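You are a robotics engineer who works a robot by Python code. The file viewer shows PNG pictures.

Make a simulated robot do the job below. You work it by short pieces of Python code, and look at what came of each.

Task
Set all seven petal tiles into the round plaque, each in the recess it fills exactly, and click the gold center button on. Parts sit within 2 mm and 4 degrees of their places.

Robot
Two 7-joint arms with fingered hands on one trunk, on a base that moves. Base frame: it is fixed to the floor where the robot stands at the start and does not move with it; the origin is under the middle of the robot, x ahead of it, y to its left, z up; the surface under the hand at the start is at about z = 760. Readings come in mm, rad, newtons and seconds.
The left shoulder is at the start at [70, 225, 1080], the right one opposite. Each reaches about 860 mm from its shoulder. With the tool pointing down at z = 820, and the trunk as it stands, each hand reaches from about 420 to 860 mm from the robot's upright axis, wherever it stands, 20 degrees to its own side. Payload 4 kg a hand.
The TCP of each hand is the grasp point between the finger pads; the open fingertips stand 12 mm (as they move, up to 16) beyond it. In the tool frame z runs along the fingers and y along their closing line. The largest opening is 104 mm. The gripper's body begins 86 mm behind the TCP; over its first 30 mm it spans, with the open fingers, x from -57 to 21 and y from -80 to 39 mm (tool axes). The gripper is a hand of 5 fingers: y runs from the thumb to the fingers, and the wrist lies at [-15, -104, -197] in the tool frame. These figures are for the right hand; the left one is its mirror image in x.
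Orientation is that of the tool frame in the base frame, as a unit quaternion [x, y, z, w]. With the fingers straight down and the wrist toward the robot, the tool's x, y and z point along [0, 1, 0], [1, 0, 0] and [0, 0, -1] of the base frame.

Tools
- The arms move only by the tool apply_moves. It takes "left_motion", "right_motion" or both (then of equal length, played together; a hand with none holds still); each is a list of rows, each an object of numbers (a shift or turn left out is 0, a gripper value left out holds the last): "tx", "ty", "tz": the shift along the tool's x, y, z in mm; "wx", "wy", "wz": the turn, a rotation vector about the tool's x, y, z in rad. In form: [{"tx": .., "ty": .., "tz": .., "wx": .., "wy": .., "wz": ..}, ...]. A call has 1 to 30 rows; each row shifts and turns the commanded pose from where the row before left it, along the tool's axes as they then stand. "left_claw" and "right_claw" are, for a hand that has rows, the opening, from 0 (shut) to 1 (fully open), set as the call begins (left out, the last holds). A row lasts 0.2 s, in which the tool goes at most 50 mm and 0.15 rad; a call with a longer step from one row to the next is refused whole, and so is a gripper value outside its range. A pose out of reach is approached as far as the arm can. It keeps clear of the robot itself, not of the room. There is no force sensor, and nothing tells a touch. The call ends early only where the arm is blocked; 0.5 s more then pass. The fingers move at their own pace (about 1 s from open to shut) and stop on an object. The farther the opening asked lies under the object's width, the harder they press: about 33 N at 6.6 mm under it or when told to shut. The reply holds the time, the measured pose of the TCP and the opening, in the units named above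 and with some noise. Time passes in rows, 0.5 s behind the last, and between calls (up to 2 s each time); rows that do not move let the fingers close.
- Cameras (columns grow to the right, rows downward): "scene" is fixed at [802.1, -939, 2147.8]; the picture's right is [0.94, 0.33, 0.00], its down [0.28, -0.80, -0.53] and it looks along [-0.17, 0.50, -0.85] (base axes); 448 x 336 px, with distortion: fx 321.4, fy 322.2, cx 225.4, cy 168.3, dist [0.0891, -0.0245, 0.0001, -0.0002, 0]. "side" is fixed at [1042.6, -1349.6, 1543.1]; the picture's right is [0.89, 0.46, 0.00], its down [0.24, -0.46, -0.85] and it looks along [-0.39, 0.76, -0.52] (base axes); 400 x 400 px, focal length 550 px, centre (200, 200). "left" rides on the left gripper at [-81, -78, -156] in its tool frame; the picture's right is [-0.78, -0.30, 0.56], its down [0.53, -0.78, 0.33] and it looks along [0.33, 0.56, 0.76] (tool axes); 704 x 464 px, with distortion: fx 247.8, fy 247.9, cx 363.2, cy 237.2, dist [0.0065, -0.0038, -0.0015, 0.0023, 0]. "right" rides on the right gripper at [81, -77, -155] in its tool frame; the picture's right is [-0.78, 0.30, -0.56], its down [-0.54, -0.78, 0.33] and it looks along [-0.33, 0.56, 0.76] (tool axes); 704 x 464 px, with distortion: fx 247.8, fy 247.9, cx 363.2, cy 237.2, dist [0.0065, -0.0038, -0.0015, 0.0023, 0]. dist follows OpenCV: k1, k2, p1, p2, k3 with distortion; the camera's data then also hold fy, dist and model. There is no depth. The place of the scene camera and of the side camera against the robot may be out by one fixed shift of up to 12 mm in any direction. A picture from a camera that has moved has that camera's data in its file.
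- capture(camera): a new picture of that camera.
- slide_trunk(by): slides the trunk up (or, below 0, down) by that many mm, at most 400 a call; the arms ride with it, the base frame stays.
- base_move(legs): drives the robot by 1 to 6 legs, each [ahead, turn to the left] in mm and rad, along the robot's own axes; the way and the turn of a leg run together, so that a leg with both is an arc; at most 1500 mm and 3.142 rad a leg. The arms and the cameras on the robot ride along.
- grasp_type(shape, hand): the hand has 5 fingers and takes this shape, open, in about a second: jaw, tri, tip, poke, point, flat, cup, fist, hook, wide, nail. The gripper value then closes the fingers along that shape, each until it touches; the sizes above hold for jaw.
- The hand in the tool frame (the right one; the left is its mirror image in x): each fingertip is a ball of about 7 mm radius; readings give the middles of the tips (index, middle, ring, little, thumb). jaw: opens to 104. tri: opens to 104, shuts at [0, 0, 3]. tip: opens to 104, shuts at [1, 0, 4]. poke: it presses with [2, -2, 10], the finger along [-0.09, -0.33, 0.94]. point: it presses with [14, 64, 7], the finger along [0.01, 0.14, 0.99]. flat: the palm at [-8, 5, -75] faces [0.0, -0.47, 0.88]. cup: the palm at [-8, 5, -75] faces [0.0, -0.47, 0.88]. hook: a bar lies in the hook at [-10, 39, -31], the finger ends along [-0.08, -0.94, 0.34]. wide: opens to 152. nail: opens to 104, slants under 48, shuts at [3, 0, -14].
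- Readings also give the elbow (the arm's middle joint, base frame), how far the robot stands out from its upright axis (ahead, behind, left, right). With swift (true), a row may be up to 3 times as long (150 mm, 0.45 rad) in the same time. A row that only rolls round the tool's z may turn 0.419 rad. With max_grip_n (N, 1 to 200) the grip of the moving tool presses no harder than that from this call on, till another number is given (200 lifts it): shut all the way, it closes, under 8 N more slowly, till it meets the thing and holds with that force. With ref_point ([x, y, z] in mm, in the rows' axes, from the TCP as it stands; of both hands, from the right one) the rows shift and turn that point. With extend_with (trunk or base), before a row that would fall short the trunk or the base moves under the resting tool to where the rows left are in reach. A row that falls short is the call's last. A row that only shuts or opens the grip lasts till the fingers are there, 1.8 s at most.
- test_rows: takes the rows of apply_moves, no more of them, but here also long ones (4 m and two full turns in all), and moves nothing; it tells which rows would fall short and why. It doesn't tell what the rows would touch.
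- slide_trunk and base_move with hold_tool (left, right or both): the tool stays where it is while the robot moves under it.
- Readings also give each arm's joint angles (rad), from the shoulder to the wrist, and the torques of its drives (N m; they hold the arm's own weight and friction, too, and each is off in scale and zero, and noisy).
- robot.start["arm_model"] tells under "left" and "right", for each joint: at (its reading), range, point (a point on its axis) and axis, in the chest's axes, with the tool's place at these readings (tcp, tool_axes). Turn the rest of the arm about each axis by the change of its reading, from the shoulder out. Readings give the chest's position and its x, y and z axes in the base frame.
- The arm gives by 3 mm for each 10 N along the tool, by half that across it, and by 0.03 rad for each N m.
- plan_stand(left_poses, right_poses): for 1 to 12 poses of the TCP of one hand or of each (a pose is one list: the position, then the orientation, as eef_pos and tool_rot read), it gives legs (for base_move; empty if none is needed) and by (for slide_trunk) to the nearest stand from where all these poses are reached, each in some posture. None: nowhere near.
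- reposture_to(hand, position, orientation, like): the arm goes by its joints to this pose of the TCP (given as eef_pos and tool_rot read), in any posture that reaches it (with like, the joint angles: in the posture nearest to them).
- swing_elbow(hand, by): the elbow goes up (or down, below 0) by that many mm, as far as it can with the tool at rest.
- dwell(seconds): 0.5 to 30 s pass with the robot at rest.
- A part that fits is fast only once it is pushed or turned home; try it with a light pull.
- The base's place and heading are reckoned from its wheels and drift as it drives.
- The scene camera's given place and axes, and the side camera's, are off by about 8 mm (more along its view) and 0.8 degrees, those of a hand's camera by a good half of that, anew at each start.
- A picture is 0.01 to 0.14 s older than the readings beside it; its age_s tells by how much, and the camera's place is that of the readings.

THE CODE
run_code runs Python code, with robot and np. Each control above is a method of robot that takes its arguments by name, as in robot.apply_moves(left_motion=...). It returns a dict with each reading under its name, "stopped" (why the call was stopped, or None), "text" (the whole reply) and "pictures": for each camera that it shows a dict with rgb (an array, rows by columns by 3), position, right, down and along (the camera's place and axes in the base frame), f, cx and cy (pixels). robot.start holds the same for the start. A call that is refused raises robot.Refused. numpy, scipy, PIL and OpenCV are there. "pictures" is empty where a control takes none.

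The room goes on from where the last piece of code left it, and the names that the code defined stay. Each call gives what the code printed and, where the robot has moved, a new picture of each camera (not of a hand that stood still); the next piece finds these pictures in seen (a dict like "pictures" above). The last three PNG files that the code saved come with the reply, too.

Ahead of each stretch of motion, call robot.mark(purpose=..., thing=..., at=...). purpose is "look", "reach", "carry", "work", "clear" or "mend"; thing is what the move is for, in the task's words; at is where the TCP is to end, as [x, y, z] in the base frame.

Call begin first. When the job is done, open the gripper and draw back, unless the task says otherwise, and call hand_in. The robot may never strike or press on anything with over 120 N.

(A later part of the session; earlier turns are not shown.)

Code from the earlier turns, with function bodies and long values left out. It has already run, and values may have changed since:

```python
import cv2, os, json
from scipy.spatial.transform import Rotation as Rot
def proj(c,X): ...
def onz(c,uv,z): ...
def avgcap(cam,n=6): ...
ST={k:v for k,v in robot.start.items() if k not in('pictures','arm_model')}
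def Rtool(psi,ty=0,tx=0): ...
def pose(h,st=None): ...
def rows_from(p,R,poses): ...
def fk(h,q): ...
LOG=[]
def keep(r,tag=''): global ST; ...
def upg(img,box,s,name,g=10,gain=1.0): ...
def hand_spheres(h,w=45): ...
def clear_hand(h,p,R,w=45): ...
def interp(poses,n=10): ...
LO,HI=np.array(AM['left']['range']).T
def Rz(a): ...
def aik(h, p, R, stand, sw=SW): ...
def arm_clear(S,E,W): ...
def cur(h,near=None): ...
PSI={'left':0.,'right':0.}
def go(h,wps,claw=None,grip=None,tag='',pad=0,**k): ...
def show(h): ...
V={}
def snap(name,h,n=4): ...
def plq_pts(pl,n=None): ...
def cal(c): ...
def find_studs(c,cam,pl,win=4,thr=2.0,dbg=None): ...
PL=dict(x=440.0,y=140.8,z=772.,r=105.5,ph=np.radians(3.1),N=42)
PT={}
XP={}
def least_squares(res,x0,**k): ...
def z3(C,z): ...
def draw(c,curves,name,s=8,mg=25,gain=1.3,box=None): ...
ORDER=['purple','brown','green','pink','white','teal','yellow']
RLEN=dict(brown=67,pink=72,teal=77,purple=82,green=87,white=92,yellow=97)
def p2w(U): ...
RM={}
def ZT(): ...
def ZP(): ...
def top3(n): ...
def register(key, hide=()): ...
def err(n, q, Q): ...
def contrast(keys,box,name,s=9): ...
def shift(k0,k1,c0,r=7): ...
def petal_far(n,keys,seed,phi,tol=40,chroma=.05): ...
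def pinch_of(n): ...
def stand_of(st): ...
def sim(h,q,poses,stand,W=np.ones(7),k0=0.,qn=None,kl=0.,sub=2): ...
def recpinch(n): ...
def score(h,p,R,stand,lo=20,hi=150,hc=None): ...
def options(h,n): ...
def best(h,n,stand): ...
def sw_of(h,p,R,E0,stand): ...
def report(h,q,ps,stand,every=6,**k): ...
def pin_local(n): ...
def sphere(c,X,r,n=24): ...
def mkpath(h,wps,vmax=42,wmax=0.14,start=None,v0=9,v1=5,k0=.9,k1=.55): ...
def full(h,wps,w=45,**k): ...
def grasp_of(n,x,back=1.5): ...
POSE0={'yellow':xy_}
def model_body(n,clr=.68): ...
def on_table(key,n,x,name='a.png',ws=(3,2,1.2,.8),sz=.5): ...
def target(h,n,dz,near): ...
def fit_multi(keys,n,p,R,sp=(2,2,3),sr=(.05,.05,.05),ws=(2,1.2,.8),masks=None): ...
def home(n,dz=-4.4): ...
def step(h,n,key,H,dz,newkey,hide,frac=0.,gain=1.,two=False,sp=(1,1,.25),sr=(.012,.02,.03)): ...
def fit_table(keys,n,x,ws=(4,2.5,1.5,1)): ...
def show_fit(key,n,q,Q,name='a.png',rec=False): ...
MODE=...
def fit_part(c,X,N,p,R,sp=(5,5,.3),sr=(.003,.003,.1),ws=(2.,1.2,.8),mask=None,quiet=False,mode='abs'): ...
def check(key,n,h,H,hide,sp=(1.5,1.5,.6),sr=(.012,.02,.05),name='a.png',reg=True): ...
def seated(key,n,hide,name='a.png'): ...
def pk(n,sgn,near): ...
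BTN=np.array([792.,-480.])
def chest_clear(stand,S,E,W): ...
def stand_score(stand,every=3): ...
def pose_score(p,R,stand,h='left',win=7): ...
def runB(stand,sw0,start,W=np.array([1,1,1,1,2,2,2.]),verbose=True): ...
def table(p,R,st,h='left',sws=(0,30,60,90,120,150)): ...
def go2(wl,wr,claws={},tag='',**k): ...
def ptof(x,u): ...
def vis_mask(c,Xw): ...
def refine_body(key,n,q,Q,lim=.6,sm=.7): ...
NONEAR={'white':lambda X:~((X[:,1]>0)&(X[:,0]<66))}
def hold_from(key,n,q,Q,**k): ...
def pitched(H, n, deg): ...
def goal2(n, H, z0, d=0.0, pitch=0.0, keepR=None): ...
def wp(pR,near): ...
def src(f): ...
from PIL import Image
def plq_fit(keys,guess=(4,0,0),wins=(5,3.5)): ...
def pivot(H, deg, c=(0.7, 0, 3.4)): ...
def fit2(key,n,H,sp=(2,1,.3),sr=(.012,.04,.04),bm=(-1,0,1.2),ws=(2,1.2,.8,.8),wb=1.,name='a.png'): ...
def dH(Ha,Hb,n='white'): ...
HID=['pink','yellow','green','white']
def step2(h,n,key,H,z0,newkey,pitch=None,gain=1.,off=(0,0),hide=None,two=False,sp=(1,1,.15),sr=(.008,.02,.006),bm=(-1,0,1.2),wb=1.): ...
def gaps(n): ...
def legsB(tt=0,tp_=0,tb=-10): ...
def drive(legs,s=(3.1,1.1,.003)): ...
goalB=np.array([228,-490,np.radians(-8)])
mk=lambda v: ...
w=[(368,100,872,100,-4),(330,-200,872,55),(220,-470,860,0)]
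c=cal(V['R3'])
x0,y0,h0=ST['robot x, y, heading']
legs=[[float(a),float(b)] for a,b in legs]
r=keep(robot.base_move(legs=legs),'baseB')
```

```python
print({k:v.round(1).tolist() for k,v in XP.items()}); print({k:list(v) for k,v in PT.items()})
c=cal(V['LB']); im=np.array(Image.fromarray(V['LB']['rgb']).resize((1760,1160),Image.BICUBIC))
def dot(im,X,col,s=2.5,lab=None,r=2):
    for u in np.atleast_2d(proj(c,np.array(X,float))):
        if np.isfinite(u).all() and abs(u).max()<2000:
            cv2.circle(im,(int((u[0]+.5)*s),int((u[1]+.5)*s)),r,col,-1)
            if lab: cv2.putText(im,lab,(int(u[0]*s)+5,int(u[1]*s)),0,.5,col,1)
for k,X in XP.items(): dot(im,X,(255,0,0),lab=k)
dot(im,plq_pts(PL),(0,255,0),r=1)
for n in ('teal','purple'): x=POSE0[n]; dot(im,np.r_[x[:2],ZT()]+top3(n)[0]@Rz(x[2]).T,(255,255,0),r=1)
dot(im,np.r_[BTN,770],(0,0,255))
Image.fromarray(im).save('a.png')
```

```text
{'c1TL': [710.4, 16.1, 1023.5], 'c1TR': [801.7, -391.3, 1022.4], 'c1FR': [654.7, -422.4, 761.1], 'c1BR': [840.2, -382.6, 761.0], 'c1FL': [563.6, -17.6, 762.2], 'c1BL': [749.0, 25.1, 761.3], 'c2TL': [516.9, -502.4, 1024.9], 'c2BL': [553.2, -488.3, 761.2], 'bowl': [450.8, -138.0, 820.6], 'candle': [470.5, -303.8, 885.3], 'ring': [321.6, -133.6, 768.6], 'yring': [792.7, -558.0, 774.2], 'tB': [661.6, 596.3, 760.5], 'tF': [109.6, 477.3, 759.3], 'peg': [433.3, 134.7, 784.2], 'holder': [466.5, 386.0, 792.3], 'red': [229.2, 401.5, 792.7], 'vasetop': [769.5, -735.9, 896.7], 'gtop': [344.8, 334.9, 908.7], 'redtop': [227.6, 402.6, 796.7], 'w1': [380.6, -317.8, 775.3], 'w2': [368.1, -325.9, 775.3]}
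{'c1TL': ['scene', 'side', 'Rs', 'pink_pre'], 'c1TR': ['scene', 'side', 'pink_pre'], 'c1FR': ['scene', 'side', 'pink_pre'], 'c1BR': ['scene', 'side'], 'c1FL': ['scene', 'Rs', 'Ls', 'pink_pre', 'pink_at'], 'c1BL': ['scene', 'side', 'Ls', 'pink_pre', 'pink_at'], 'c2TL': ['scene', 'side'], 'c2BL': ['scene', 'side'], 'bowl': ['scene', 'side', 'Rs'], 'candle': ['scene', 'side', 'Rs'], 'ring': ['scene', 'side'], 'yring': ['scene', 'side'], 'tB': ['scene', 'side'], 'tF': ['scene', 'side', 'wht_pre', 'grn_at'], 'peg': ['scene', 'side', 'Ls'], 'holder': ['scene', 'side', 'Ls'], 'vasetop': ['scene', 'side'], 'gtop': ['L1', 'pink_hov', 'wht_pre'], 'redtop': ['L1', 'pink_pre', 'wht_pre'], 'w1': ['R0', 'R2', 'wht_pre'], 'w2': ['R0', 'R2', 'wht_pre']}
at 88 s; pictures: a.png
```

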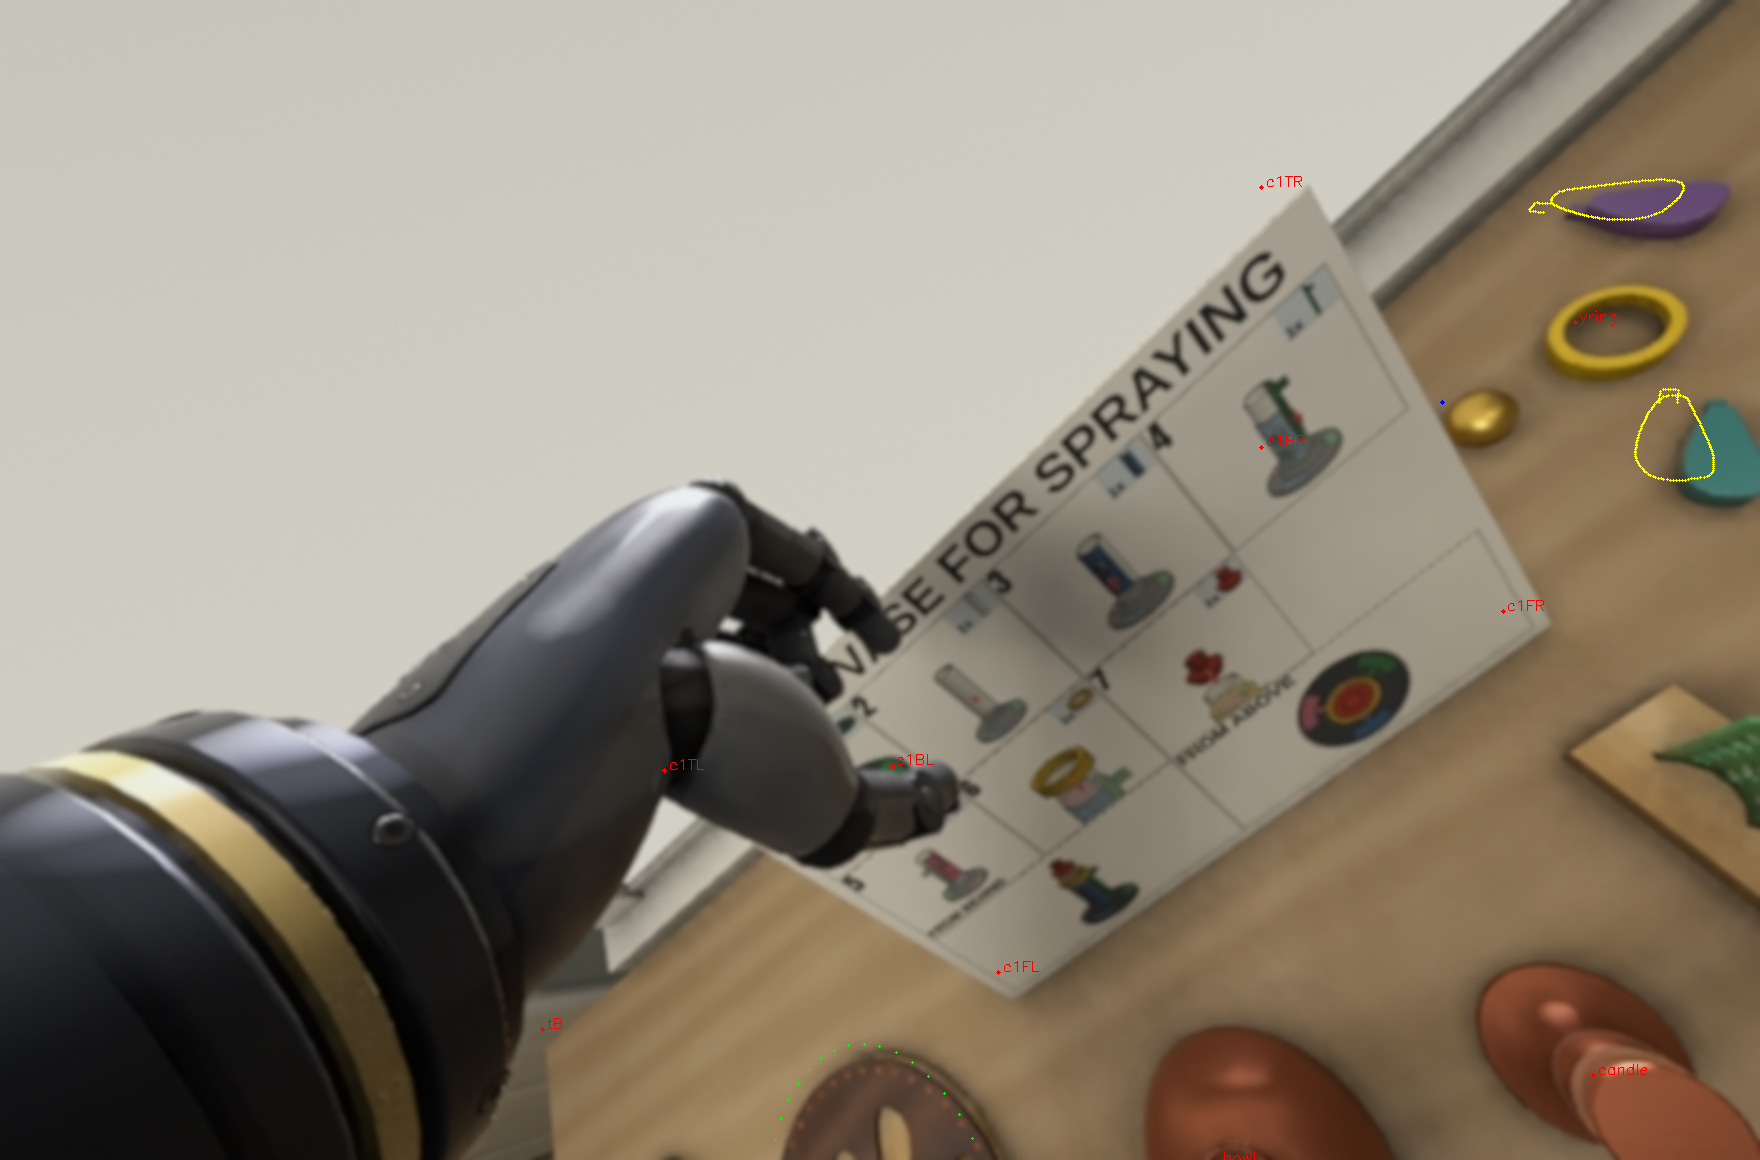

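```python
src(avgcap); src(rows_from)
ODO=np.zeros(3); C_=np.array([200.,-500,0])
def o2w(p,o=None):
    o=ODO if o is None else o; return Rz(o[2])@(np.array(p,float)-C_)+C_+(o[0],o[1],0)
def w2o(p): return Rz(-ODO[2])@(np.array(p,float)-C_-(ODO[0],ODO[1],0))+C_
def camw(c,o=None):
    o=ODO if o is None else o; d=dict(c); d['position']=o2w(c['position'],o)
    for k in ('right','down','along'): d[k]=Rz(o[2])@np.array(c[k],float)
    return d
c0=cal(V['LB'])
obs={'c1TR':(1309,185),'c1FR':(1553,624),'c1FL':(1012,999),'tB':(545,1045),'yring':(1617,325)}
X=np.array([XP[k] for k in obs]); U=np.array(list(obs.values()))/2.5-.5
s=least_squares(lambda o:(proj(camw(c0,o),X)-U).ravel(),np.zeros(3),x_scale=[1,1,.002]); print(s.x,s.fun.round(1))
L=find_studs(V['LB'],camw(c0,s.x),PL,win=6,thr=8); print(len(L))
SP=plq_pts(PL)[[l[0] for l in L]]; US=np.array([l[1] for l in L]); print((proj(camw(c0,s.x),SP)-US).round(1).tolist())
c=camw(c0,s.x)
draw(c,[(plq_pts(PL),(0,255,0))]+[(z3(p2w(RM[n][0]),ZP()),(0,255,255)) for n in ORDER],'a.png',s=10,box=(300,405,420,464));
```

```text
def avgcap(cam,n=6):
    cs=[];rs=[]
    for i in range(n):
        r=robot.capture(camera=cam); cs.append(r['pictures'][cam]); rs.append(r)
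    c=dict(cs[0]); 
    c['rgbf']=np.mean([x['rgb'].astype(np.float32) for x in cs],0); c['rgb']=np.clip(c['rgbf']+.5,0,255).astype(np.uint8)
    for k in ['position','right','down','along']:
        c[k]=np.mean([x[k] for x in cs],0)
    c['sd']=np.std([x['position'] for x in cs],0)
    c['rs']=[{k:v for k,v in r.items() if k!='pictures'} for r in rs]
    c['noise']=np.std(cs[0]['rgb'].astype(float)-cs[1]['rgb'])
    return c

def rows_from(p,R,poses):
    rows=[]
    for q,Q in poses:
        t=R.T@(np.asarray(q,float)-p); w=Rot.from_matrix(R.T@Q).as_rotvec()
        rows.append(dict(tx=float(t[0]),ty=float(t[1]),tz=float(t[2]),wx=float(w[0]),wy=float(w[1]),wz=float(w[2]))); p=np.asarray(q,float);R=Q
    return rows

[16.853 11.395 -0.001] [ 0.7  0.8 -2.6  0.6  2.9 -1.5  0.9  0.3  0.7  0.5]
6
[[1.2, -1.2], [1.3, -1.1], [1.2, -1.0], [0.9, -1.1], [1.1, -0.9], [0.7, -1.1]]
at 88 s; pictures: a.png
```

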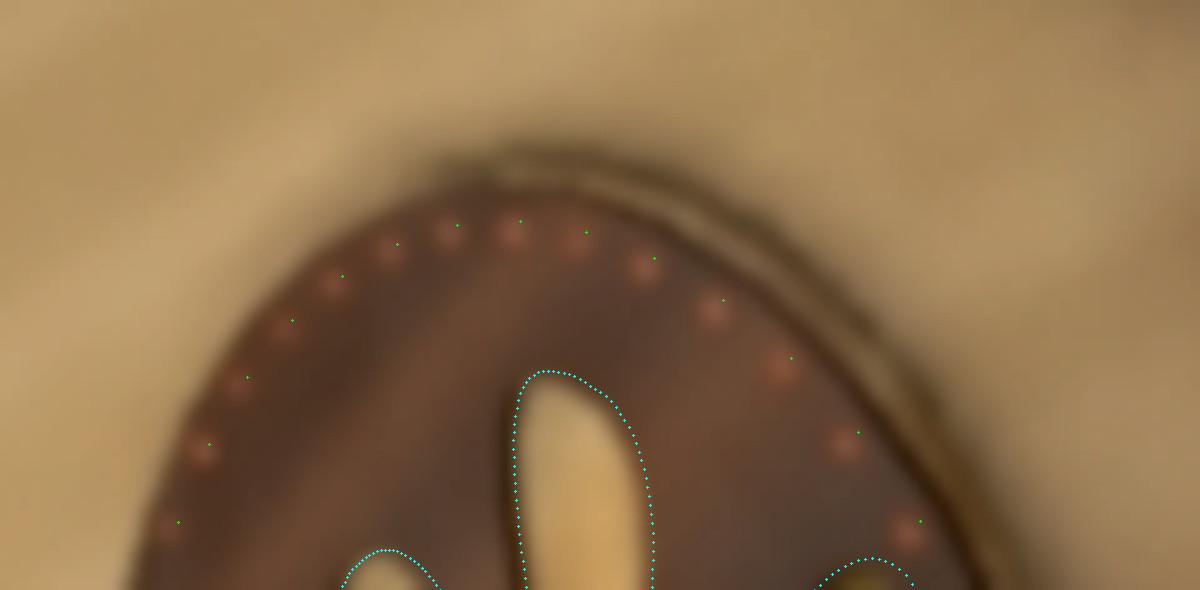

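```python
s=least_squares(lambda o:np.r_[(proj(camw(c0,o),X)-U).ravel()/1.5,(proj(camw(c0,o),SP)-US).ravel()/1.],s.x,x_scale=[1,1,.002]); print(s.x,s.fun.round(1)); ODO=s.x.copy()
RAW=dict(ST)
def stw(r):
    S={k:v for k,v in r.items() if k!='pictures'}; G=Rz(ODO[2])
    for h in ('left','right'):
        for k in ('_eef_pos','_elbow'): S[h+k]=o2w(r[h+k]).round(2).tolist()
        S[h+'_tool_rot']=Rot.from_matrix(G@Rot.from_quat(r[h+'_tool_rot']).as_matrix()).as_quat().tolist()
    S['chest position']=o2w(r['chest position']).round(1).tolist(); S['chest axes']=(np.array(r['chest axes'])@G.T).tolist(); return S
def keep(r,tag=''):
    global ST,RAW
    RAW={k:v for k,v in r.items() if k!='pictures'}; ST=stw(r); LOG.append((tag,ST)); return r
def snap(name,h,n=4):
    c0=avgcap(h,n); c=camw(c0); c['raw']={k:c0[k] for k in ('position','right','down','along')}; c['rawst']=RAW; c['st']=ST; c['hand']=h; V[name]=c; return c
def rebase(name):
    c=V[name]; c.update(camw(c['raw'])); c['st']=stw(c['rawst']); c.pop('tp',None)
def mark(purpose,thing,at): robot.mark(purpose=purpose,thing=thing,at=[round(float(v),1) for v in w2o(np.array(at,float)[:3])])
keep(RAW,'odo'); snap('LB','left',8); PSI['left']=cur('left',0)[3]; show('left'); print(stand_of(ST))
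c=cal(V['LB'])
XT={}
for n in ('teal','purple'):
    x=POSE0[n]; q,Q=np.r_[x[:2],ZT()],Rz(x[2]); Xn,Nn=top3(n); u=proj(c,q+Xn@Q.T); m=(u[:,0]<700)*1.
    q,Q=fit_part(c,Xn,Nn,q,Q,sp=(5,5,.2),sr=(.002,.002,.06),ws=(6,4,3,2),mask=m,mode=MODE[n]); XT[n]=np.r_[q[:2],np.arctan2(Q[1,0],Q[0,0])]; print(n,XT[n],x,grasp_of(n,XT[n],2.5))
draw(c,[(np.r_[XT[n][:2],ZT()]+top3(n)[0]@Rz(XT[n][2]).T,(255,255,0)) for n in XT]+[(np.array([np.r_[BTN,770]]),(255,0,0))],'a.png',s=7,mg=22);
print(MODE, NONEAR.keys())
```

```text
[18.433  9.271 -0.   ] [ 0.2  1.6 -2.   1.3  1.6 -0.4  0.4  0.3  0.4  1.1  0.6 -0.4  0.7 -0.3  0.6 -0.2  0.3 -0.4  0.5 -0.2  0.1 -0.5]
t 87.8 left [ 656.13 -178.63 1096.2     1.78    0.08   -0.08] grip 40.0 idx [-0.6 27.   3.5] thumb [  0.2 -27.    3. ] swivel 53 [263.] ['bowl'] q [-0.173, 0.97, 0.447, 2.459, 0.878, -1.669, 0.641] tau [4.65, 10.38, 5.47, 2.07, -0.51, 0.54, 0.05] chest [221.3, -488.5, 1304.1]
(221.3, -488.5, np.float64(-8.343270732350115), 1304.1)
  fit d [-0.25  0.93  0.02] [-0.03 -0.03  0.55] ± [0.12 0.14 0.2 ] [0.11 0.11 0.22] mad 0.10 n 101 out 13
teal [ 737.04  -567.739    2.432] [ 737.    -569.       2.423] (array([ 693.824, -531.745]), np.float64(153.34798417708333), np.float64(28.143374890759905))
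  fit d [ 0.28 -0.04  0.01] [-0.02 -0.03 -0.07] ± [0.17 0.19 0.2 ] [0.11 0.11 0.38] mad 0.17 n 137 out 9
purple [ 902.613 -601.892   -2.706] [ 902.3   -601.8     -2.705] (array([ 849.099, -628.316]), np.float64(-141.5684146438196), np.float64(29.337799979455223))
{'green': array([-1.2 ,  1.6 , -0.25]), 'teal': array([-1.1,  0.8,  0.5]), 'purple': array([ 0.3, -1.2,  1.3]), 'brown': array([ 1.5, -2. ,  0.5]), 'pink': 'abs', 'yellow': 'abs', 'white': array([0.1, 0.4, 0.9])} dict_keys(['white'])
at 88 s; pictures: a.png
```

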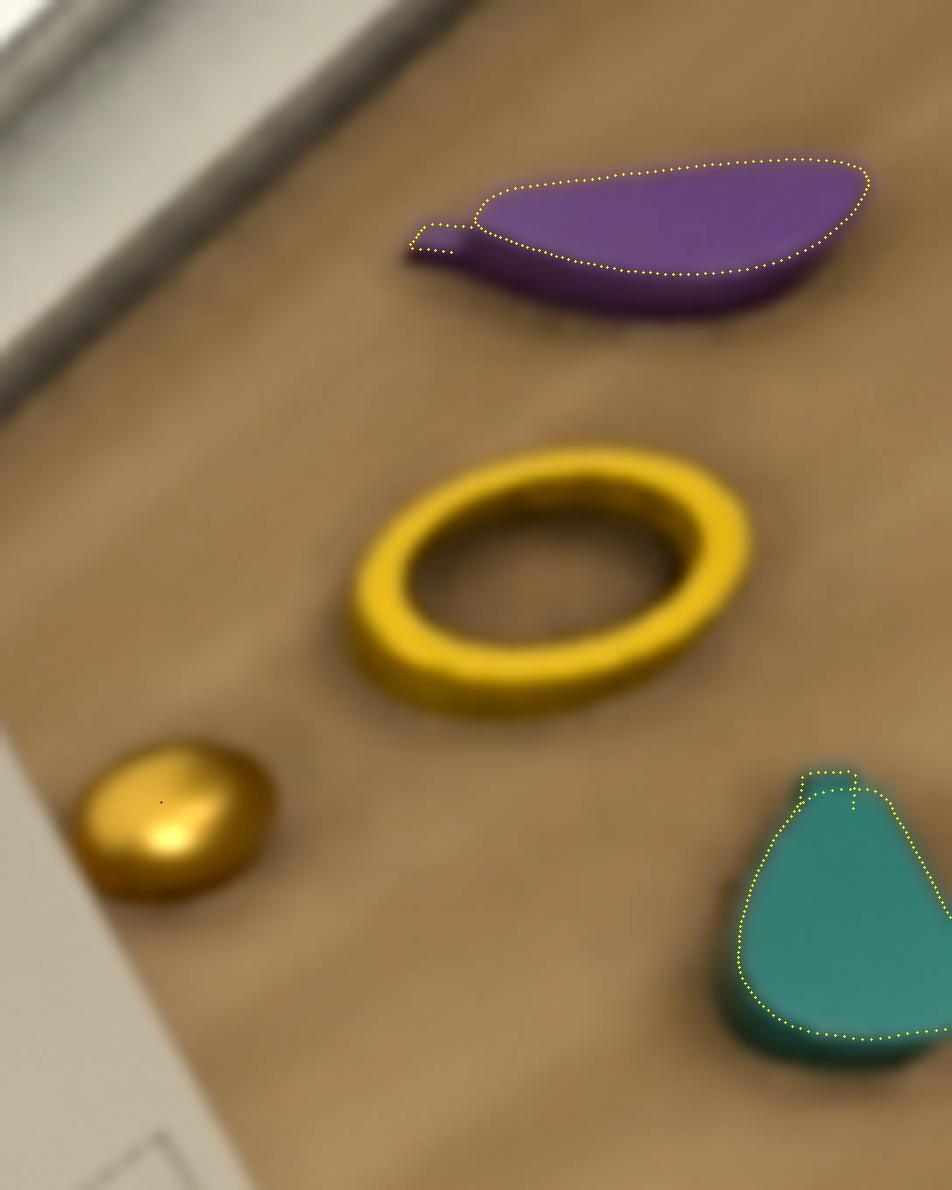

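```python
POSE0.update(XT)
g,a,r_,b=pk('teal',-1,60); print(g,a,r_,b)
WW=np.array([1,1,1,1,2,2,2.])
def trace(h,wps,start=None,q0=None,stand=None,every=2,w=45,**k):
    stand=stand or stand_of(ST); q0=ST[h+'_joint angles'] if q0 is None else q0
    ps,out=mkpath(h,wps,start=start,**k); o=sim(h,q0,ps,stand,W=WW)
    for i,((qq,pts),(p,R)) in enumerate(zip(o,ps)):
        if i%every==0 or i==len(ps)-1:
            c,kk=arm_clear(pts[1],pts[3][None],pts[5]); print(i,out[i].round(),clear_hand(h,p,R,w),'arm',round(c[0]),kk[0],'chest',round(chest_clear(stand,pts[1],pts[3][None],pts[5])[0]),'sw',sw_of(h,p,R,pts[3],stand),qq.round(2))
    return out[-1],o[-1][0]
w1=[(662,-270,1040,8),(680,-440,950,30),(g[0]+6,g[1]+10,860,a-5),(*g,805,a),(*g,775.5,a)]
s1,q1=trace('left',w1)
w2=[(g[0],g[1]+3,820,a),(668,-455,885,a+5),(615,-300,895,a+30),(525,-60,865,b-22),(r_[0]+10,r_[1]-10,820,b),(*r_,810,b),(*r_,797,b)]
s2,q2=trace('left',w2,s1,q1)
```

```text
[ 693.824 -531.745] 63.34798417708333 [412.108  88.154] 157.02281812553218
0 [ 657. -191. 1088.    2.    0.   -0.] (86, 'card1') arm 268 bowl chest 187 sw 56 [-0.15  0.98  0.37  2.47  0.84 -1.66  0.7 ]
2 [ 661. -255. 1049.    7.    0.   -0.] (72, 'card1') arm 241 bowl chest 142 sw 56 [ 0.1   0.94 -0.14  2.5   0.55 -1.73  0.97]
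4 [ 667. -329. 1010.   14.    0.    0.] (62, 'card1') arm 175 bowl chest 108 sw 44 [ 0.28  0.65 -0.52  2.42  0.19 -1.92  1.09]
6 [ 675. -403.  974.   23.    0.    0.] (52, 'card1') arm 111 candle chest 86 sw 34 [ 0.37  0.39 -0.76  2.21 -0.1  -2.03  1.23]
8 [ 686. -468.  928.   37.    0.    0.] (47, 'card1') arm 49 card2 chest 42 sw 26 [ 0.41  0.16 -0.86  1.9  -0.28 -2.06  1.46]
10 [ 698. -511.  883.   53.    0.    0.] (48, 'card2') arm 4 card2 chest 5 sw 20 [ 0.44 -0.04 -0.86  1.55 -0.35 -2.05  1.73]
12 [ 694. -531.  813.   63.    0.    0.] (31, 'card2') arm -19 card2 chest -18 sw 16 [ 0.43 -0.15 -0.85  1.22 -0.36 -1.91  1.97]
14 [ 694. -532.  782.   63.    0.    0.] (41, 'card2') arm -17 card2 chest -21 sw 14 [ 0.43 -0.17 -0.85  1.11 -0.36 -1.82  2.02]
15 [ 694. -532.  776.   63.    0.    0.] (45, 'card2') arm -16 card2 chest -22 sw 14 [ 0.43 -0.17 -0.85  1.09 -0.36 -1.8   2.03]
0 [ 694. -531.  790.   63.    0.    0.] (38, 'card2') arm -17 card2 chest -20 sw 14 [ 0.43 -0.16 -0.85  1.14 -0.36 -1.85  2.01]
2 [ 686. -506.  857.   65.    0.    0.] (37, 'card2') arm -10 card2 chest -5 sw 16 [ 0.41 -0.08 -0.83  1.45 -0.37 -2.07  1.91]
4 [ 661. -435.  888.   71.    0.    0.] (38, 'card1') arm 24 card2 chest 25 sw 18 [ 0.32  0.07 -0.77  1.75 -0.37 -2.23  1.88]
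6 [ 635. -356.  894.   83.    0.    0.] (45, 'stenc') arm 64 card2 chest 52 sw 20 [ 0.22  0.2  -0.64  1.92 -0.34 -2.33  1.96]
8 [ 607. -278.  895.   97.    0.    0.] (68, 'card1') arm 87 candle chest 75 sw 22 [ 0.09  0.31 -0.46  2.04 -0.27 -2.38  2.06]
10 [ 581. -199.  888.  111.    0.    0.] (57, 'card1') arm 113 candle chest 94 sw 28 [-0.05  0.4  -0.22  2.09 -0.16 -2.37  2.16]
12 [ 553. -122.  877.  124.    0.    0.] (48, 'card1') arm 118 card1 chest 107 sw 34 [-0.19  0.45  0.04  2.06 -0.04 -2.31  2.24]
14 [518. -48. 863. 137.   0.   0.] (51, 'card1') arm 107 card1 chest 114 sw 40 [-0.31  0.48  0.29  1.97  0.06 -2.23  2.28]
16 [472.  19. 846. 150.   0.   0.] (81, 'bowl') arm 108 card1 chest 116 sw 46 [-0.4   0.48  0.51  1.85  0.14 -2.14  2.32]
18 [426.  74. 823. 157.   0.   0.] (121, 'card1') arm 123 card1 chest 118 sw 52 [-0.48  0.48  0.65  1.7   0.19 -2.01  2.3 ]
20 [412.  88. 804. 157.   0.   0.] (126, 'card1') arm 128 card1 chest 118 sw 54 [-0.5   0.48  0.66  1.63  0.19 -1.92  2.28]
21 [412.  88. 797. 157.   0.   0.] (123, 'card1') arm 125 card1 chest 117 sw 54 [-0.49  0.48  0.65  1.61  0.18 -1.91  2.28]
at 88 s; pictures: none, as the robot has not moved
```

```python
st=stand_of(ST); table(*pose('left'),st,sws=(54,70,85,100,115,130,145))
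print('at teal'); table(np.r_[g,775.5],Rtool(a),st,sws=(45,60,75,90,105,120,135))
print('at R3'); table(np.r_[r_,791],Rtool(b),st,sws=(45,60,75,90,105,120,135))
for sw in (85,110):
    q0=aik('left',*pose('left'),st,np.radians([sw]))[0][0]; print('--',sw)
    s1,q1=trace('left',w1,q0=q0,every=3); s2,q2=trace('left',w2,s1,q1,every=3)
```

```text
54 [-0.17  0.97  0.45  2.46  0.88 -1.67  0.64] [ 351.    1. 1125.] 267 bowl chest 187
    70 [-0.44  1.2   0.57  2.46  0.95 -1.45  0.81] [ 337.   37. 1197.] 270 wall chest 197
    85 [-1.06  1.37  1.07  2.46  0.99 -1.24  0.95] [ 333.   53. 1272.] 270 wall chest 197
    100 [-2.29  1.36  2.17  2.46  0.99 -1.03  1.11] [ 337.   51. 1349.] 270 wall chest 197
    115 [-2.85  1.18  2.59  2.46  0.96 -0.82  1.28] [ 350.   32. 1422.] 270 wall chest 197
    130 [-3.08  0.96  2.7   2.46  0.85 -0.62  1.52] [ 370.   -4. 1486.] 270 wall chest 186
    145 [ 3.05  0.75  2.71  2.46  0.6  -0.45  1.89] [ 397.  -54. 1538.] 270 wall chest 159
at teal
    45 [ 0.66 -0.04 -1.28  1.09  0.16 -1.83  2.32] [ 521. -339. 1047.] 13 card2 chest 15
    60 [ 0.78 -0.02 -1.51  1.09  0.41 -1.79  2.45] [ 550. -336. 1072.] 25 card2 chest 29
    75 [ 0.91 -0.03 -1.73  1.09  0.66 -1.72  2.57] [ 575. -341. 1101.] 34 card2 chest 40
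    90 [ 1.04 -0.06 -1.95  1.09  0.89 -1.62  2.67] [ 594. -355. 1132.] 38 card2 chest 47
    105 [ 1.16 -0.12 -2.17  1.09  1.11 -1.51  2.75] [ 605. -374. 1163.] 38 card2 chest 49
    120 [ 1.26 -0.21 -2.38  1.09  1.33 -1.38  2.8 ] [ 608. -400. 1192.] 37 card2 chest 48
    135 [ 1.34 -0.31 -2.58  1.09  1.54 -1.24  2.82] [ 603. -429. 1217.] 34 card2 chest 45
at R3
    45 [-0.42  0.39  0.72  1.59  0.04 -1.9   2.17] [ 237. -123. 1024.] 122 card1 chest 103
    60 [-0.54  0.54  0.58  1.59  0.28 -1.87  2.37] [ 222.  -81. 1057.] 122 card1 chest 127
    75 [-0.65  0.69  0.46  1.59  0.5  -1.8   2.55] [ 221.  -41. 1096.] 122 card1 chest 151
    90 [-0.75  0.86  0.34  1.59  0.71 -1.69  2.71] [ 233.   -5. 1137.] 122 card1 chest 173
    105 [-0.83  1.04  0.21  1.59  0.9  -1.55  2.84] [ 257.   23. 1179.] 122 card1 chest 192
    120 [-0.89  1.22  0.08  1.59  1.06 -1.39  2.95] [ 293.   42. 1217.] 122 card1 chest 206
    135 [-0.88  1.4  -0.12  1.59  1.22 -1.22  3.03] [ 337.   50. 1251.] 122 card1 chest 215
-- 85
0 [ 657. -191. 1088.    2.    0.   -0.] (86, 'card1') arm 272 wall chest 187 sw 88 [-1.08  1.42  1.04  2.47  0.94 -1.24  1.04]
3 [ 664. -291. 1028.   10.    0.    0.] (67, 'card1') arm 247 card2 chest 125 sw 106 [-1.28  2.    0.9   2.47  0.65 -1.35  1.85]
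6 [ 675. -403.  974.   23.    0.    0.] (52, 'card1') arm 127 card2 chest 135 sw 108 [-1.52  2.58  1.02  2.21  0.79 -1.58  2.37]
9 [ 693. -491.  908.   45.    0.    0.] (54, 'card1') arm 62 card2 chest 97 sw 102 [-1.73  2.96  1.11  1.73  0.99 -1.68  2.63]
12 [ 694. -531.  813.   63.    0.    0.] (31, 'card2') arm 33 card2 chest 59 sw 98 [-1.96  3.19  1.1   1.22  1.05 -1.63  2.75]
15 [ 694. -532.  776.   63.    0.    0.] (45, 'card2') arm 38 card2 chest 49 sw 98 [-2.03  3.23  1.07  1.09  1.02 -1.56  2.72]
0 [ 694. -531.  790.   63.    0.    0.] (38, 'card2') arm 37 card2 chest 53 sw 98 [-2.    3.22  1.08  1.14  1.03 -1.59  2.73]
3 [ 674. -473.  879.   67.    0.    0.] (37, 'card1') arm 50 card2 chest 91 sw 100 [-1.82  2.98  1.14  1.61  1.12 -1.75  2.91]
6 [ 635. -356.  894.   83.    0.    0.] (45, 'stenc') arm 74 card2 chest 129 sw 102 [-1.79  2.66  1.11  1.92  1.18 -1.78  3.17]
9 [ 594. -238.  892.  104.    0.    0.] (64, 'card1') arm 146 card1 chest 159 sw 106 [-1.78  2.3   1.05  2.07  1.2  -1.71  3.33]
12 [ 553. -122.  877.  124.    0.    0.] (48, 'card1') arm 118 card1 chest 201 sw 116 [-1.79  1.94  0.98  2.06  1.19 -1.57  3.32]
15 [496. -13. 855. 144.   0.   0.] (59, 'card1') arm 106 card1 chest 217 sw 126 [-1.82  1.65  0.93  1.91  1.23 -1.4   3.23]
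18 [426.  74. 823. 157.   0.   0.] (121, 'card1') arm 123 card1 chest 218 sw 142 [-1.91  1.53  0.84  1.7   1.33 -1.16  3.11]
21 [412.  88. 797. 157.   0.   0.] (123, 'card1') arm 125 card1 chest 218 sw 150 [-1.97  1.6   0.78  1.61  1.38 -1.03  3.09]
-- 110
0 [ 657. -191. 1088.    2.    0.   -0.] (86, 'card1') arm 272 wall chest 187 sw 106 [-2.74  1.32  2.54  2.47  0.93 -0.98  1.26]
3 [ 664. -291. 1028.   10.    0.    0.] (67, 'card1') arm 231 card1 chest 125 sw 68 [-2.71  2.1   2.49  2.47  0.5  -1.71  1.3 ]
6 [ 675. -403.  974.   23.    0.    0.] (52, 'card1') arm 127 card2 chest 104 sw 46 [-2.61  2.62  2.2   2.21  0.1  -2.03  1.47]
9 [ 693. -491.  908.   45.    0.    0.] (54, 'card1') arm 40 card2 chest 44 sw 36 [-2.59  2.99  2.11  1.73 -0.09 -2.1   1.78]
12 [ 694. -531.  813.   63.    0.    0.] (31, 'card2') arm -2 card2 chest 1 sw 28 [-2.61  3.22  2.12  1.22 -0.13 -1.95  2.11]
15 [ 694. -532.  776.   63.    0.    0.] (45, 'card2') arm -3 card2 chest -5 sw 28 [-2.62  3.24  2.11  1.09 -0.14 -1.83  2.15]
0 [ 694. -531.  790.   63.    0.    0.] (38, 'card2') arm -3 card2 chest -3 sw 28 [-2.62  3.23  2.11  1.14 -0.14 -1.88  2.14]
3 [ 674. -473.  879.   67.    0.    0.] (37, 'card1') arm 23 card2 chest 30 sw 30 [-2.65  3.05  2.17  1.61 -0.11 -2.21  2.07]
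6 [ 635. -356.  894.   83.    0.    0.] (45, 'stenc') arm 70 card2 chest 75 sw 32 [-2.81  2.82  2.34  1.92 -0.05 -2.37  2.21]
9 [ 594. -238.  892.  104.    0.    0.] (64, 'card1') arm 124 candle chest 115 sw 38 [-3.04  2.61  2.64  2.07  0.1  -2.4   2.4 ]
12 [ 553. -122.  877.  124.    0.    0.] (48, 'card1') arm 118 card1 chest 144 sw 50 [-3.32  2.46  3.02  2.06  0.31 -2.28  2.57]
15 [496. -13. 855. 144.   0.   0.] (59, 'card1') arm 106 card1 chest 156 sw 64 [-3.61  2.4   3.39  1.92  0.47 -2.11  2.63]
18 [426.  74. 823. 157.   0.   0.] (121, 'card1') arm 123 card1 chest 153 sw 72 [-3.8   2.43  3.63  1.7   0.53 -1.91  2.58]
21 [412.  88. 797. 157.   0.   0.] (123, 'card1') arm 125 card1 chest 151 sw 74 [-3.8   2.44  3.61  1.61  0.51 -1.81  2.55]
at 88 s; pictures: none, as the robot has not moved
```

```python
def sim(h,q,poses,stand,W=None,sub=3,mg=.04,**k):
    W=WW if W is None else W
    Rc=Rz(np.radians(stand[2])); c=np.array([stand[0],stand[1],stand[3]]); q=np.array(q,float); out=[]
    t,Q,_,_=fk(h,q); path=interp([(Rc@t+c,Rc@Q)]+list(poses),sub)
    for i,(p,R) in enumerate(path):
        pc=Rc.T@(p-c); Rr=Rc.T@R
        for it in range(4):
            t,Q,pts,axs=fk(h,q); e=np.r_[(pc-t)/300,Rot.from_matrix(Rr@Q.T).as_rotvec()]; J=np.r_[np.cross(axs,t-pts).T/300,axs.T]; Wk=np.array(W,float)
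            for _ in range(3):
                dq=(J*Wk).T@np.linalg.solve((J*Wk)@J.T+1e-4*np.eye(6),e); bad=((q+dq<LO+mg)&(dq<0))|((q+dq>HI-mg)&(dq>0))
                if not (bad&(Wk>0)).any(): break
                Wk[bad]=0
            q=q+dq
        if i%sub==sub-1:
            t,Q,pts,_=fk(h,q)
            if np.linalg.norm(pc-t)>4: print('   short by',round(np.linalg.norm(pc-t)),'at',i//sub)
            out.append((q.copy(),pts@Rc.T+c))
    return out
wa=[(662,-270,1040,8),(678,-420,965,28)]
sa,qa=trace('left',wa,every=4); table(sa[:3],Rtool(*sa[3:]),st,sws=(30,45,60,75,90,105,120))
wb=[(g[0]+5,g[1]+14,870,a-6),(*g,805,a),(*g,775.5,a)]
for sw in (70,85):
    q0=aik('left',sa[:3],Rtool(*sa[3:]),st,np.radians([sw]))[0][0]; print('--',sw)
    s1,q1=trace('left',wb,sa,q0=q0,every=3); s2,q2=trace('left',w2,s1,q1,every=2)
```

```text
short by 5 at 1
   short by 6 at 2
0 [ 657. -190. 1089.    2.    0.   -0.] (86, 'card1') arm 267 bowl chest 187 sw 56 [-0.15  0.98  0.37  2.47  0.84 -1.66  0.7 ]
4 [ 667. -323. 1011.   14.    0.    0.] (62, 'card1') arm 155 bowl chest 105 sw 38 [ 0.21  0.57 -0.41  2.42  0.13 -1.93  0.96]
8 [ 677. -414.  968.   27.    0.    0.] (49, 'card1') arm 116 card2 chest 132 sw 70 [ 0.95  0.61 -1.41  2.16  0.44 -1.96  1.94]
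9 [ 678. -420.  965.   28.    0.    0.] (48, 'card1') arm 112 card2 chest 131 sw 70 [ 0.97  0.59 -1.43  2.14  0.45 -1.97  1.98]
    30 [ 0.37  0.31 -0.78  2.14 -0.18 -2.06  1.27] [ 463. -209. 1012.] 90 candle chest 72
    45 [ 0.56  0.45 -0.98  2.14  0.06 -2.07  1.54] [ 510. -174. 1051.] 110 card2 chest 99
    60 [ 0.78  0.55 -1.23  2.14  0.3  -2.03  1.8 ] [ 554. -152. 1102.] 112 card2 chest 120
    75 [ 1.04  0.59 -1.51  2.14  0.51 -1.94  2.04] [ 591. -145. 1162.] 112 card2 chest 133
    90 [ 1.31  0.58 -1.79  2.14  0.68 -1.8   2.24] [ 620. -155. 1225.] 112 card2 chest 138
    105 [ 1.55  0.5  -2.06  2.14  0.82 -1.64  2.42] [ 639. -179. 1289.] 112 card2 chest 133
    120 [ 1.75  0.37 -2.28  2.14  0.94 -1.46  2.57] [ 645. -216. 1348.] 112 card2 chest 119
-- 70
0 [ 681. -429.  961.   30.    0.    0.] (46, 'card1') arm 107 card2 chest 127 sw 72 [ 1.01  0.55 -1.48  2.1   0.49 -1.97  2.05]
3 [ 697. -499.  905.   51.    0.    0.] (58, 'card1') arm 64 card2 chest 87 sw 76 [ 1.08  0.23 -1.63  1.65  0.68 -1.96  2.44]
6 [ 694. -532.  808.   63.    0.    0.] (32, 'card2') arm 34 card2 chest 48 sw 72 [ 0.94  0.02 -1.67  1.2   0.65 -1.82  2.57]
9 [ 694. -532.  776.   63.    0.    0.] (45, 'card2') arm 34 card2 chest 39 sw 72 [ 0.89 -0.02 -1.69  1.09  0.62 -1.73  2.56]
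   short by 13 at 6
   short by 20 at 7
   short by 24 at 8
   short by 24 at 9
   short by 22 at 10
   short by 18 at 11
   short by 13 at 12
   short by 7 at 13
0 [ 694. -531.  790.   63.    0.    0.] (38, 'card2') arm 35 card2 chest 43 sw 72 [ 0.91 -0.   -1.68  1.14  0.63 -1.77  2.56]
2 [ 686. -506.  857.   65.    0.    0.] (37, 'card2') arm 39 card2 chest 68 sw 72 [ 0.99  0.13 -1.63  1.45  0.7  -1.95  2.63]
4 [ 661. -435.  888.   71.    0.    0.] (38, 'card1') arm 56 card2 chest 103 sw 84 [ 1.13  0.34 -1.76  1.75  0.93 -1.96  2.87]
6 [ 635. -356.  894.   83.    0.    0.] (45, 'stenc') arm 88 card2 chest 133 sw 82 [ 1.07  0.59 -1.68  1.9   0.95 -1.97  2.94]
8 [ 607. -278.  895.   97.    0.    0.] (68, 'card1') arm 133 card1 chest 164 sw 78 [ 0.86  0.87 -1.45  2.01  0.9  -1.97  2.94]
10 [ 581. -199.  888.  111.    0.    0.] (57, 'card1') arm 123 card1 chest 180 sw 78 [ 0.47  1.06 -1.04  2.06  0.84 -1.97  2.94]
12 [ 553. -122.  877.  124.    0.    0.] (48, 'card1') arm 114 card1 chest 194 sw 80 [-0.01  1.11 -0.52  2.04  0.81 -1.97  2.94]
14 [518. -48. 863. 137.   0.   0.] (51, 'card1') arm 107 card1 chest 193 sw 82 [-0.38  1.07 -0.11  1.97  0.79 -1.96  2.94]
16 [472.  19. 846. 150.   0.   0.] (81, 'bowl') arm 108 card1 chest 196 sw 94 [-0.7   1.09  0.18  1.85  0.89 -1.79  2.95]
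18 [426.  74. 823. 157.   0.   0.] (121, 'card1') arm 123 card1 chest 192 sw 100 [-0.87  1.03  0.32  1.7   0.9  -1.66  2.87]
20 [412.  88. 804. 157.   0.   0.] (126, 'card1') arm 128 card1 chest 190 sw 102 [-0.87  1.01  0.29  1.63  0.88 -1.59  2.83]
21 [412.  88. 797. 157.   0.   0.] (123, 'card1') arm 125 card1 chest 189 sw 102 [-0.84  1.01  0.26  1.61  0.87 -1.58  2.83]
-- 85
0 [ 681. -429.  961.   30.    0.    0.] (46, 'card1') arm 107 card2 chest 132 sw 84 [ 1.21  0.55 -1.69  2.1   0.64 -1.87  2.22]
3 [ 697. -499.  905.   51.    0.    0.] (58, 'card1') arm 64 card2 chest 88 sw 78 [ 1.11  0.23 -1.66  1.65  0.71 -1.94  2.47]
6 [ 694. -532.  808.   63.    0.    0.] (32, 'card2') arm 34 card2 chest 49 sw 74 [ 0.96  0.01 -1.7   1.2   0.68 -1.81  2.59]
9 [ 694. -532.  776.   63.    0.    0.] (45, 'card2') arm 34 card2 chest 40 sw 74 [ 0.91 -0.02 -1.73  1.09  0.65 -1.72  2.57]
   short by 13 at 6
   short by 20 at 7
   short by 24 at 8
   short by 24 at 9
   short by 22 at 10
   short by 18 at 11
   short by 13 at 12
   short by 7 at 13
0 [ 694. -531.  790.   63.    0.    0.] (38, 'card2') arm 35 card2 chest 44 sw 74 [ 0.93 -0.01 -1.71  1.14  0.66 -1.76  2.58]
2 [ 686. -506.  857.   65.    0.    0.] (37, 'card2') arm 39 card2 chest 70 sw 74 [ 1.01  0.13 -1.66  1.45  0.73 -1.94  2.65]
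4 [ 661. -435.  888.   71.    0.    0.] (38, 'card1') arm 56 card2 chest 103 sw 84 [ 1.14  0.33 -1.76  1.75  0.93 -1.96  2.87]
6 [ 635. -356.  894.   83.    0.    0.] (45, 'stenc') arm 88 card2 chest 133 sw 82 [ 1.07  0.59 -1.68  1.9   0.95 -1.97  2.94]
8 [ 607. -278.  895.   97.    0.    0.] (68, 'card1') arm 133 card1 chest 164 sw 78 [ 0.86  0.87 -1.45  2.01  0.9  -1.97  2.94]
10 [ 581. -199.  888.  111.    0.    0.] (57, 'card1') arm 123 card1 chest 180 sw 78 [ 0.47  1.06 -1.04  2.06  0.84 -1.97  2.94]
12 [ 553. -122.  877.  124.    0.    0.] (48, 'card1') arm 114 card1 chest 194 sw 80 [-0.01  1.11 -0.52  2.04  0.81 -1.97  2.94]
14 [518. -48. 863. 137.   0.   0.] (51, 'card1') arm 107 card1 chest 193 sw 82 [-0.38  1.07 -0.11  1.97  0.79 -1.96  2.94]
16 [472.  19. 846. 150.   0.   0.] (81, 'bowl') arm 108 card1 chest 196 sw 94 [-0.7   1.09  0.18  1.85  0.89 -1.79  2.95]
18 [426.  74. 823. 157.   0.   0.] (121, 'card1') arm 123 card1 chest 192 sw 100 [-0.87  1.03  0.32  1.7   0.9  -1.66  2.87]
20 [412.  88. 804. 157.   0.   0.] (126, 'card1') arm 128 card1 chest 190 sw 102 [-0.87  1.01  0.29  1.63  0.88 -1.59  2.83]
21 [412.  88. 797. 157.   0.   0.] (123, 'card1') arm 125 card1 chest 189 sw 102 [-0.84  1.01  0.26  1.61  0.87 -1.58  2.83]
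at 88 s; pictures: none, as the robot has not moved
```

```python
HELD={'left':None,'right':None}
_hs=hand_spheres
def hand_spheres(h,w=45):
    S=_hs(h,w)
    if HELD[h] is not None: S=np.r_[S,HELD[h]]
    return S
def held_spheres(n,H): return np.array([[*(H[0]+H[1]@(u,0,7)),r] for u,r in ((15,7),(30,11),(RLEN[n]*.6,16),(RLEN[n]-15,17))])
def H_of(n,x,p,R): return (R.T@(np.r_[x[:2],ZT()]-p),R.T@Rz(x[2]))
Ht=H_of('teal',POSE0['teal'],np.r_[g,775.5],Rtool(a)); HELD['left']=held_spheres('teal',Ht)
q0=aik('left',np.r_[g,775.5],Rtool(a),st,np.radians([73]))[0][0]; s1=np.r_[g,775.5,a,0,0]
w2=[(g[0],g[1]+3,815,a),(660,-465,890,55),(600,-320,905,48),(550,-150,885,70),(480,10,850,120),(r_[0]+6,r_[1]-6,818,b-2),(*r_,807,b),(*r_,797,b)]
s2,q2=trace('left',w2,s1,q0,every=2,w=30); HELD['left']=None
```

```text
0 [ 694. -531.  790.   63.    0.    0.] (34, 'yring') arm 35 card2 chest 43 sw 74 [ 0.92 -0.   -1.69  1.14  0.64 -1.77  2.57]
2 [ 683. -507.  858.   60.    0.    0.] (30, 'card2') arm 31 card2 chest 70 sw 74 [ 1.    0.15 -1.65  1.49  0.68 -1.94  2.59]
4 [ 650. -443.  895.   53.    0.    0.] (36, 'card2') arm 38 card2 chest 106 sw 82 [ 1.1   0.37 -1.76  1.89  0.74 -1.97  2.65]
6 [ 617. -366.  903.   49.    0.    0.] (31, 'stenc') arm 58 card2 chest 100 sw 86 [ 1.11  0.62 -1.84  2.17  0.64 -1.94  2.64]
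8 [ 590. -288.  904.   49.    0.    0.] (75, 'card1') arm 120 card2 chest 64 sw 92 [ 1.1   0.88 -1.94  2.34  0.51 -1.87  2.62]
10 [ 568. -208.  894.   59.    0.    0.] (68, 'card1') arm 163 candle chest 77 sw 104 [ 1.07  1.13 -1.99  2.37  0.45 -1.76  2.67]
12 [ 543. -130.  882.   74.    0.    0.] (41, 'bowl') arm 159 candle chest 120 sw 114 [ 1.05  1.34 -2.02  2.33  0.47 -1.63  2.77]
14 [520. -71. 871.  90.   0.   0.] (34, 'bowl') arm 170 candle chest 166 sw 122 [ 1.04  1.46 -2.02  2.24  0.58 -1.53  2.87]
16 [500. -25. 860. 106.   0.   0.] (47, 'bowl') arm 165 card1 chest 212 sw 128 [ 1.04  1.54 -2.02  2.13  0.73 -1.44  2.96]
18 [477.  15. 848. 122.   0.   0.] (72, 'bowl') arm 146 card1 chest 217 sw 124 [-1.05  1.45  0.13  2.    0.84 -1.43  2.95]
20 [452.  47. 839. 138.   0.   0.] (98, 'card1') arm 132 card1 chest 213 sw 120 [-1.09  1.33  0.25  1.88  0.95 -1.45  2.95]
22 [424.  76. 823. 152.   0.   0.] (127, 'card1') arm 129 card1 chest 209 sw 118 [-1.06  1.25  0.27  1.72  1.05 -1.44  2.96]
24 [412.  88. 804. 157.   0.   0.] (126, 'card1') arm 128 card1 chest 207 sw 120 [-0.98  1.23  0.17  1.63  1.08 -1.4   2.96]
25 [412.  88. 797. 157.   0.   0.] (123, 'card1') arm 125 card1 chest 207 sw 120 [-0.94  1.23  0.12  1.61  1.08 -1.39  2.96]
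at 88 s; pictures: none, as the robot has not moved
```

```python
wa=[(664,-270,1030,8),(678,-420,960,28)]
ps,out=full('left',wa,v1=14)
mark('reach','teal petal tile',np.r_[g,775.5])
go('left',wa,claw=.425,tag='teal_pre',v1=14); snap('teal_pre','left',6)
wb=[(g[0]+5,g[1]+14,870,a-6),(*g,805,a),(*g,775.5,a)]
s1,q1=trace('left',wb)
```

```text
9 rows; min clearance (46, 'card1') at row 8 | every row is in reach
   short by 5 at 2
   arm clearance (60, 'candle', 8) limit margin (np.float64(0.04), 'J4', 0) swivel [56, 18, 14] q [ 0.2   0.12 -0.59  2.13 -0.43 -1.96  1.  ]
t 90.1 left [ 677.83 -421.23  961.3    27.89    0.39    0.24] grip 43.1 idx [-1.1 28.3  4.6] thumb [ -0.1 -29.8   2.4] swivel 21 [67.] ['candle'] q [0.278, 0.208, -0.675, 2.126, -0.316, -2.016, 1.127] tau [9.01, -1.78, 2.94, 5.2, -0.64, 0.45, 0.08] chest [220.9, -488.9, 1303.6]
0 [ 680. -430.  958.   30.    0.    0.] (45, 'card1') arm 58 candle chest 40 sw 16 [ 0.26  0.14 -0.65  2.09 -0.39 -2.01  1.1 ]
2 [ 692. -474.  931.   43.    0.    0.] (49, 'card1') arm 25 card2 chest 1 sw 8 [ 0.29 -0.05 -0.67  1.83 -0.57 -2.01  1.29]
4 [ 699. -517.  871.   57.    0.    0.] (44, 'card2') arm -25 card2 chest -33 sw 2 [ 0.32 -0.2  -0.66  1.47 -0.63 -1.95  1.62]
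6 [ 694. -532.  808.   63.    0.    0.] (32, 'card2') arm -38 card2 chest -46 sw 0 [ 0.33 -0.26 -0.64  1.2  -0.62 -1.83  1.84]
8 [ 694. -532.  781.   63.    0.    0.] (42, 'card2') arm -35 card2 chest -47 sw 0 [ 0.33 -0.27 -0.64  1.11 -0.62 -1.75  1.89]
9 [ 694. -532.  776.   63.    0.    0.] (45, 'card2') arm -34 card2 chest -47 sw 0 [ 0.33 -0.27 -0.64  1.09 -0.61 -1.74  1.9 ]
at 90 s; pictures: scene, left, side
```

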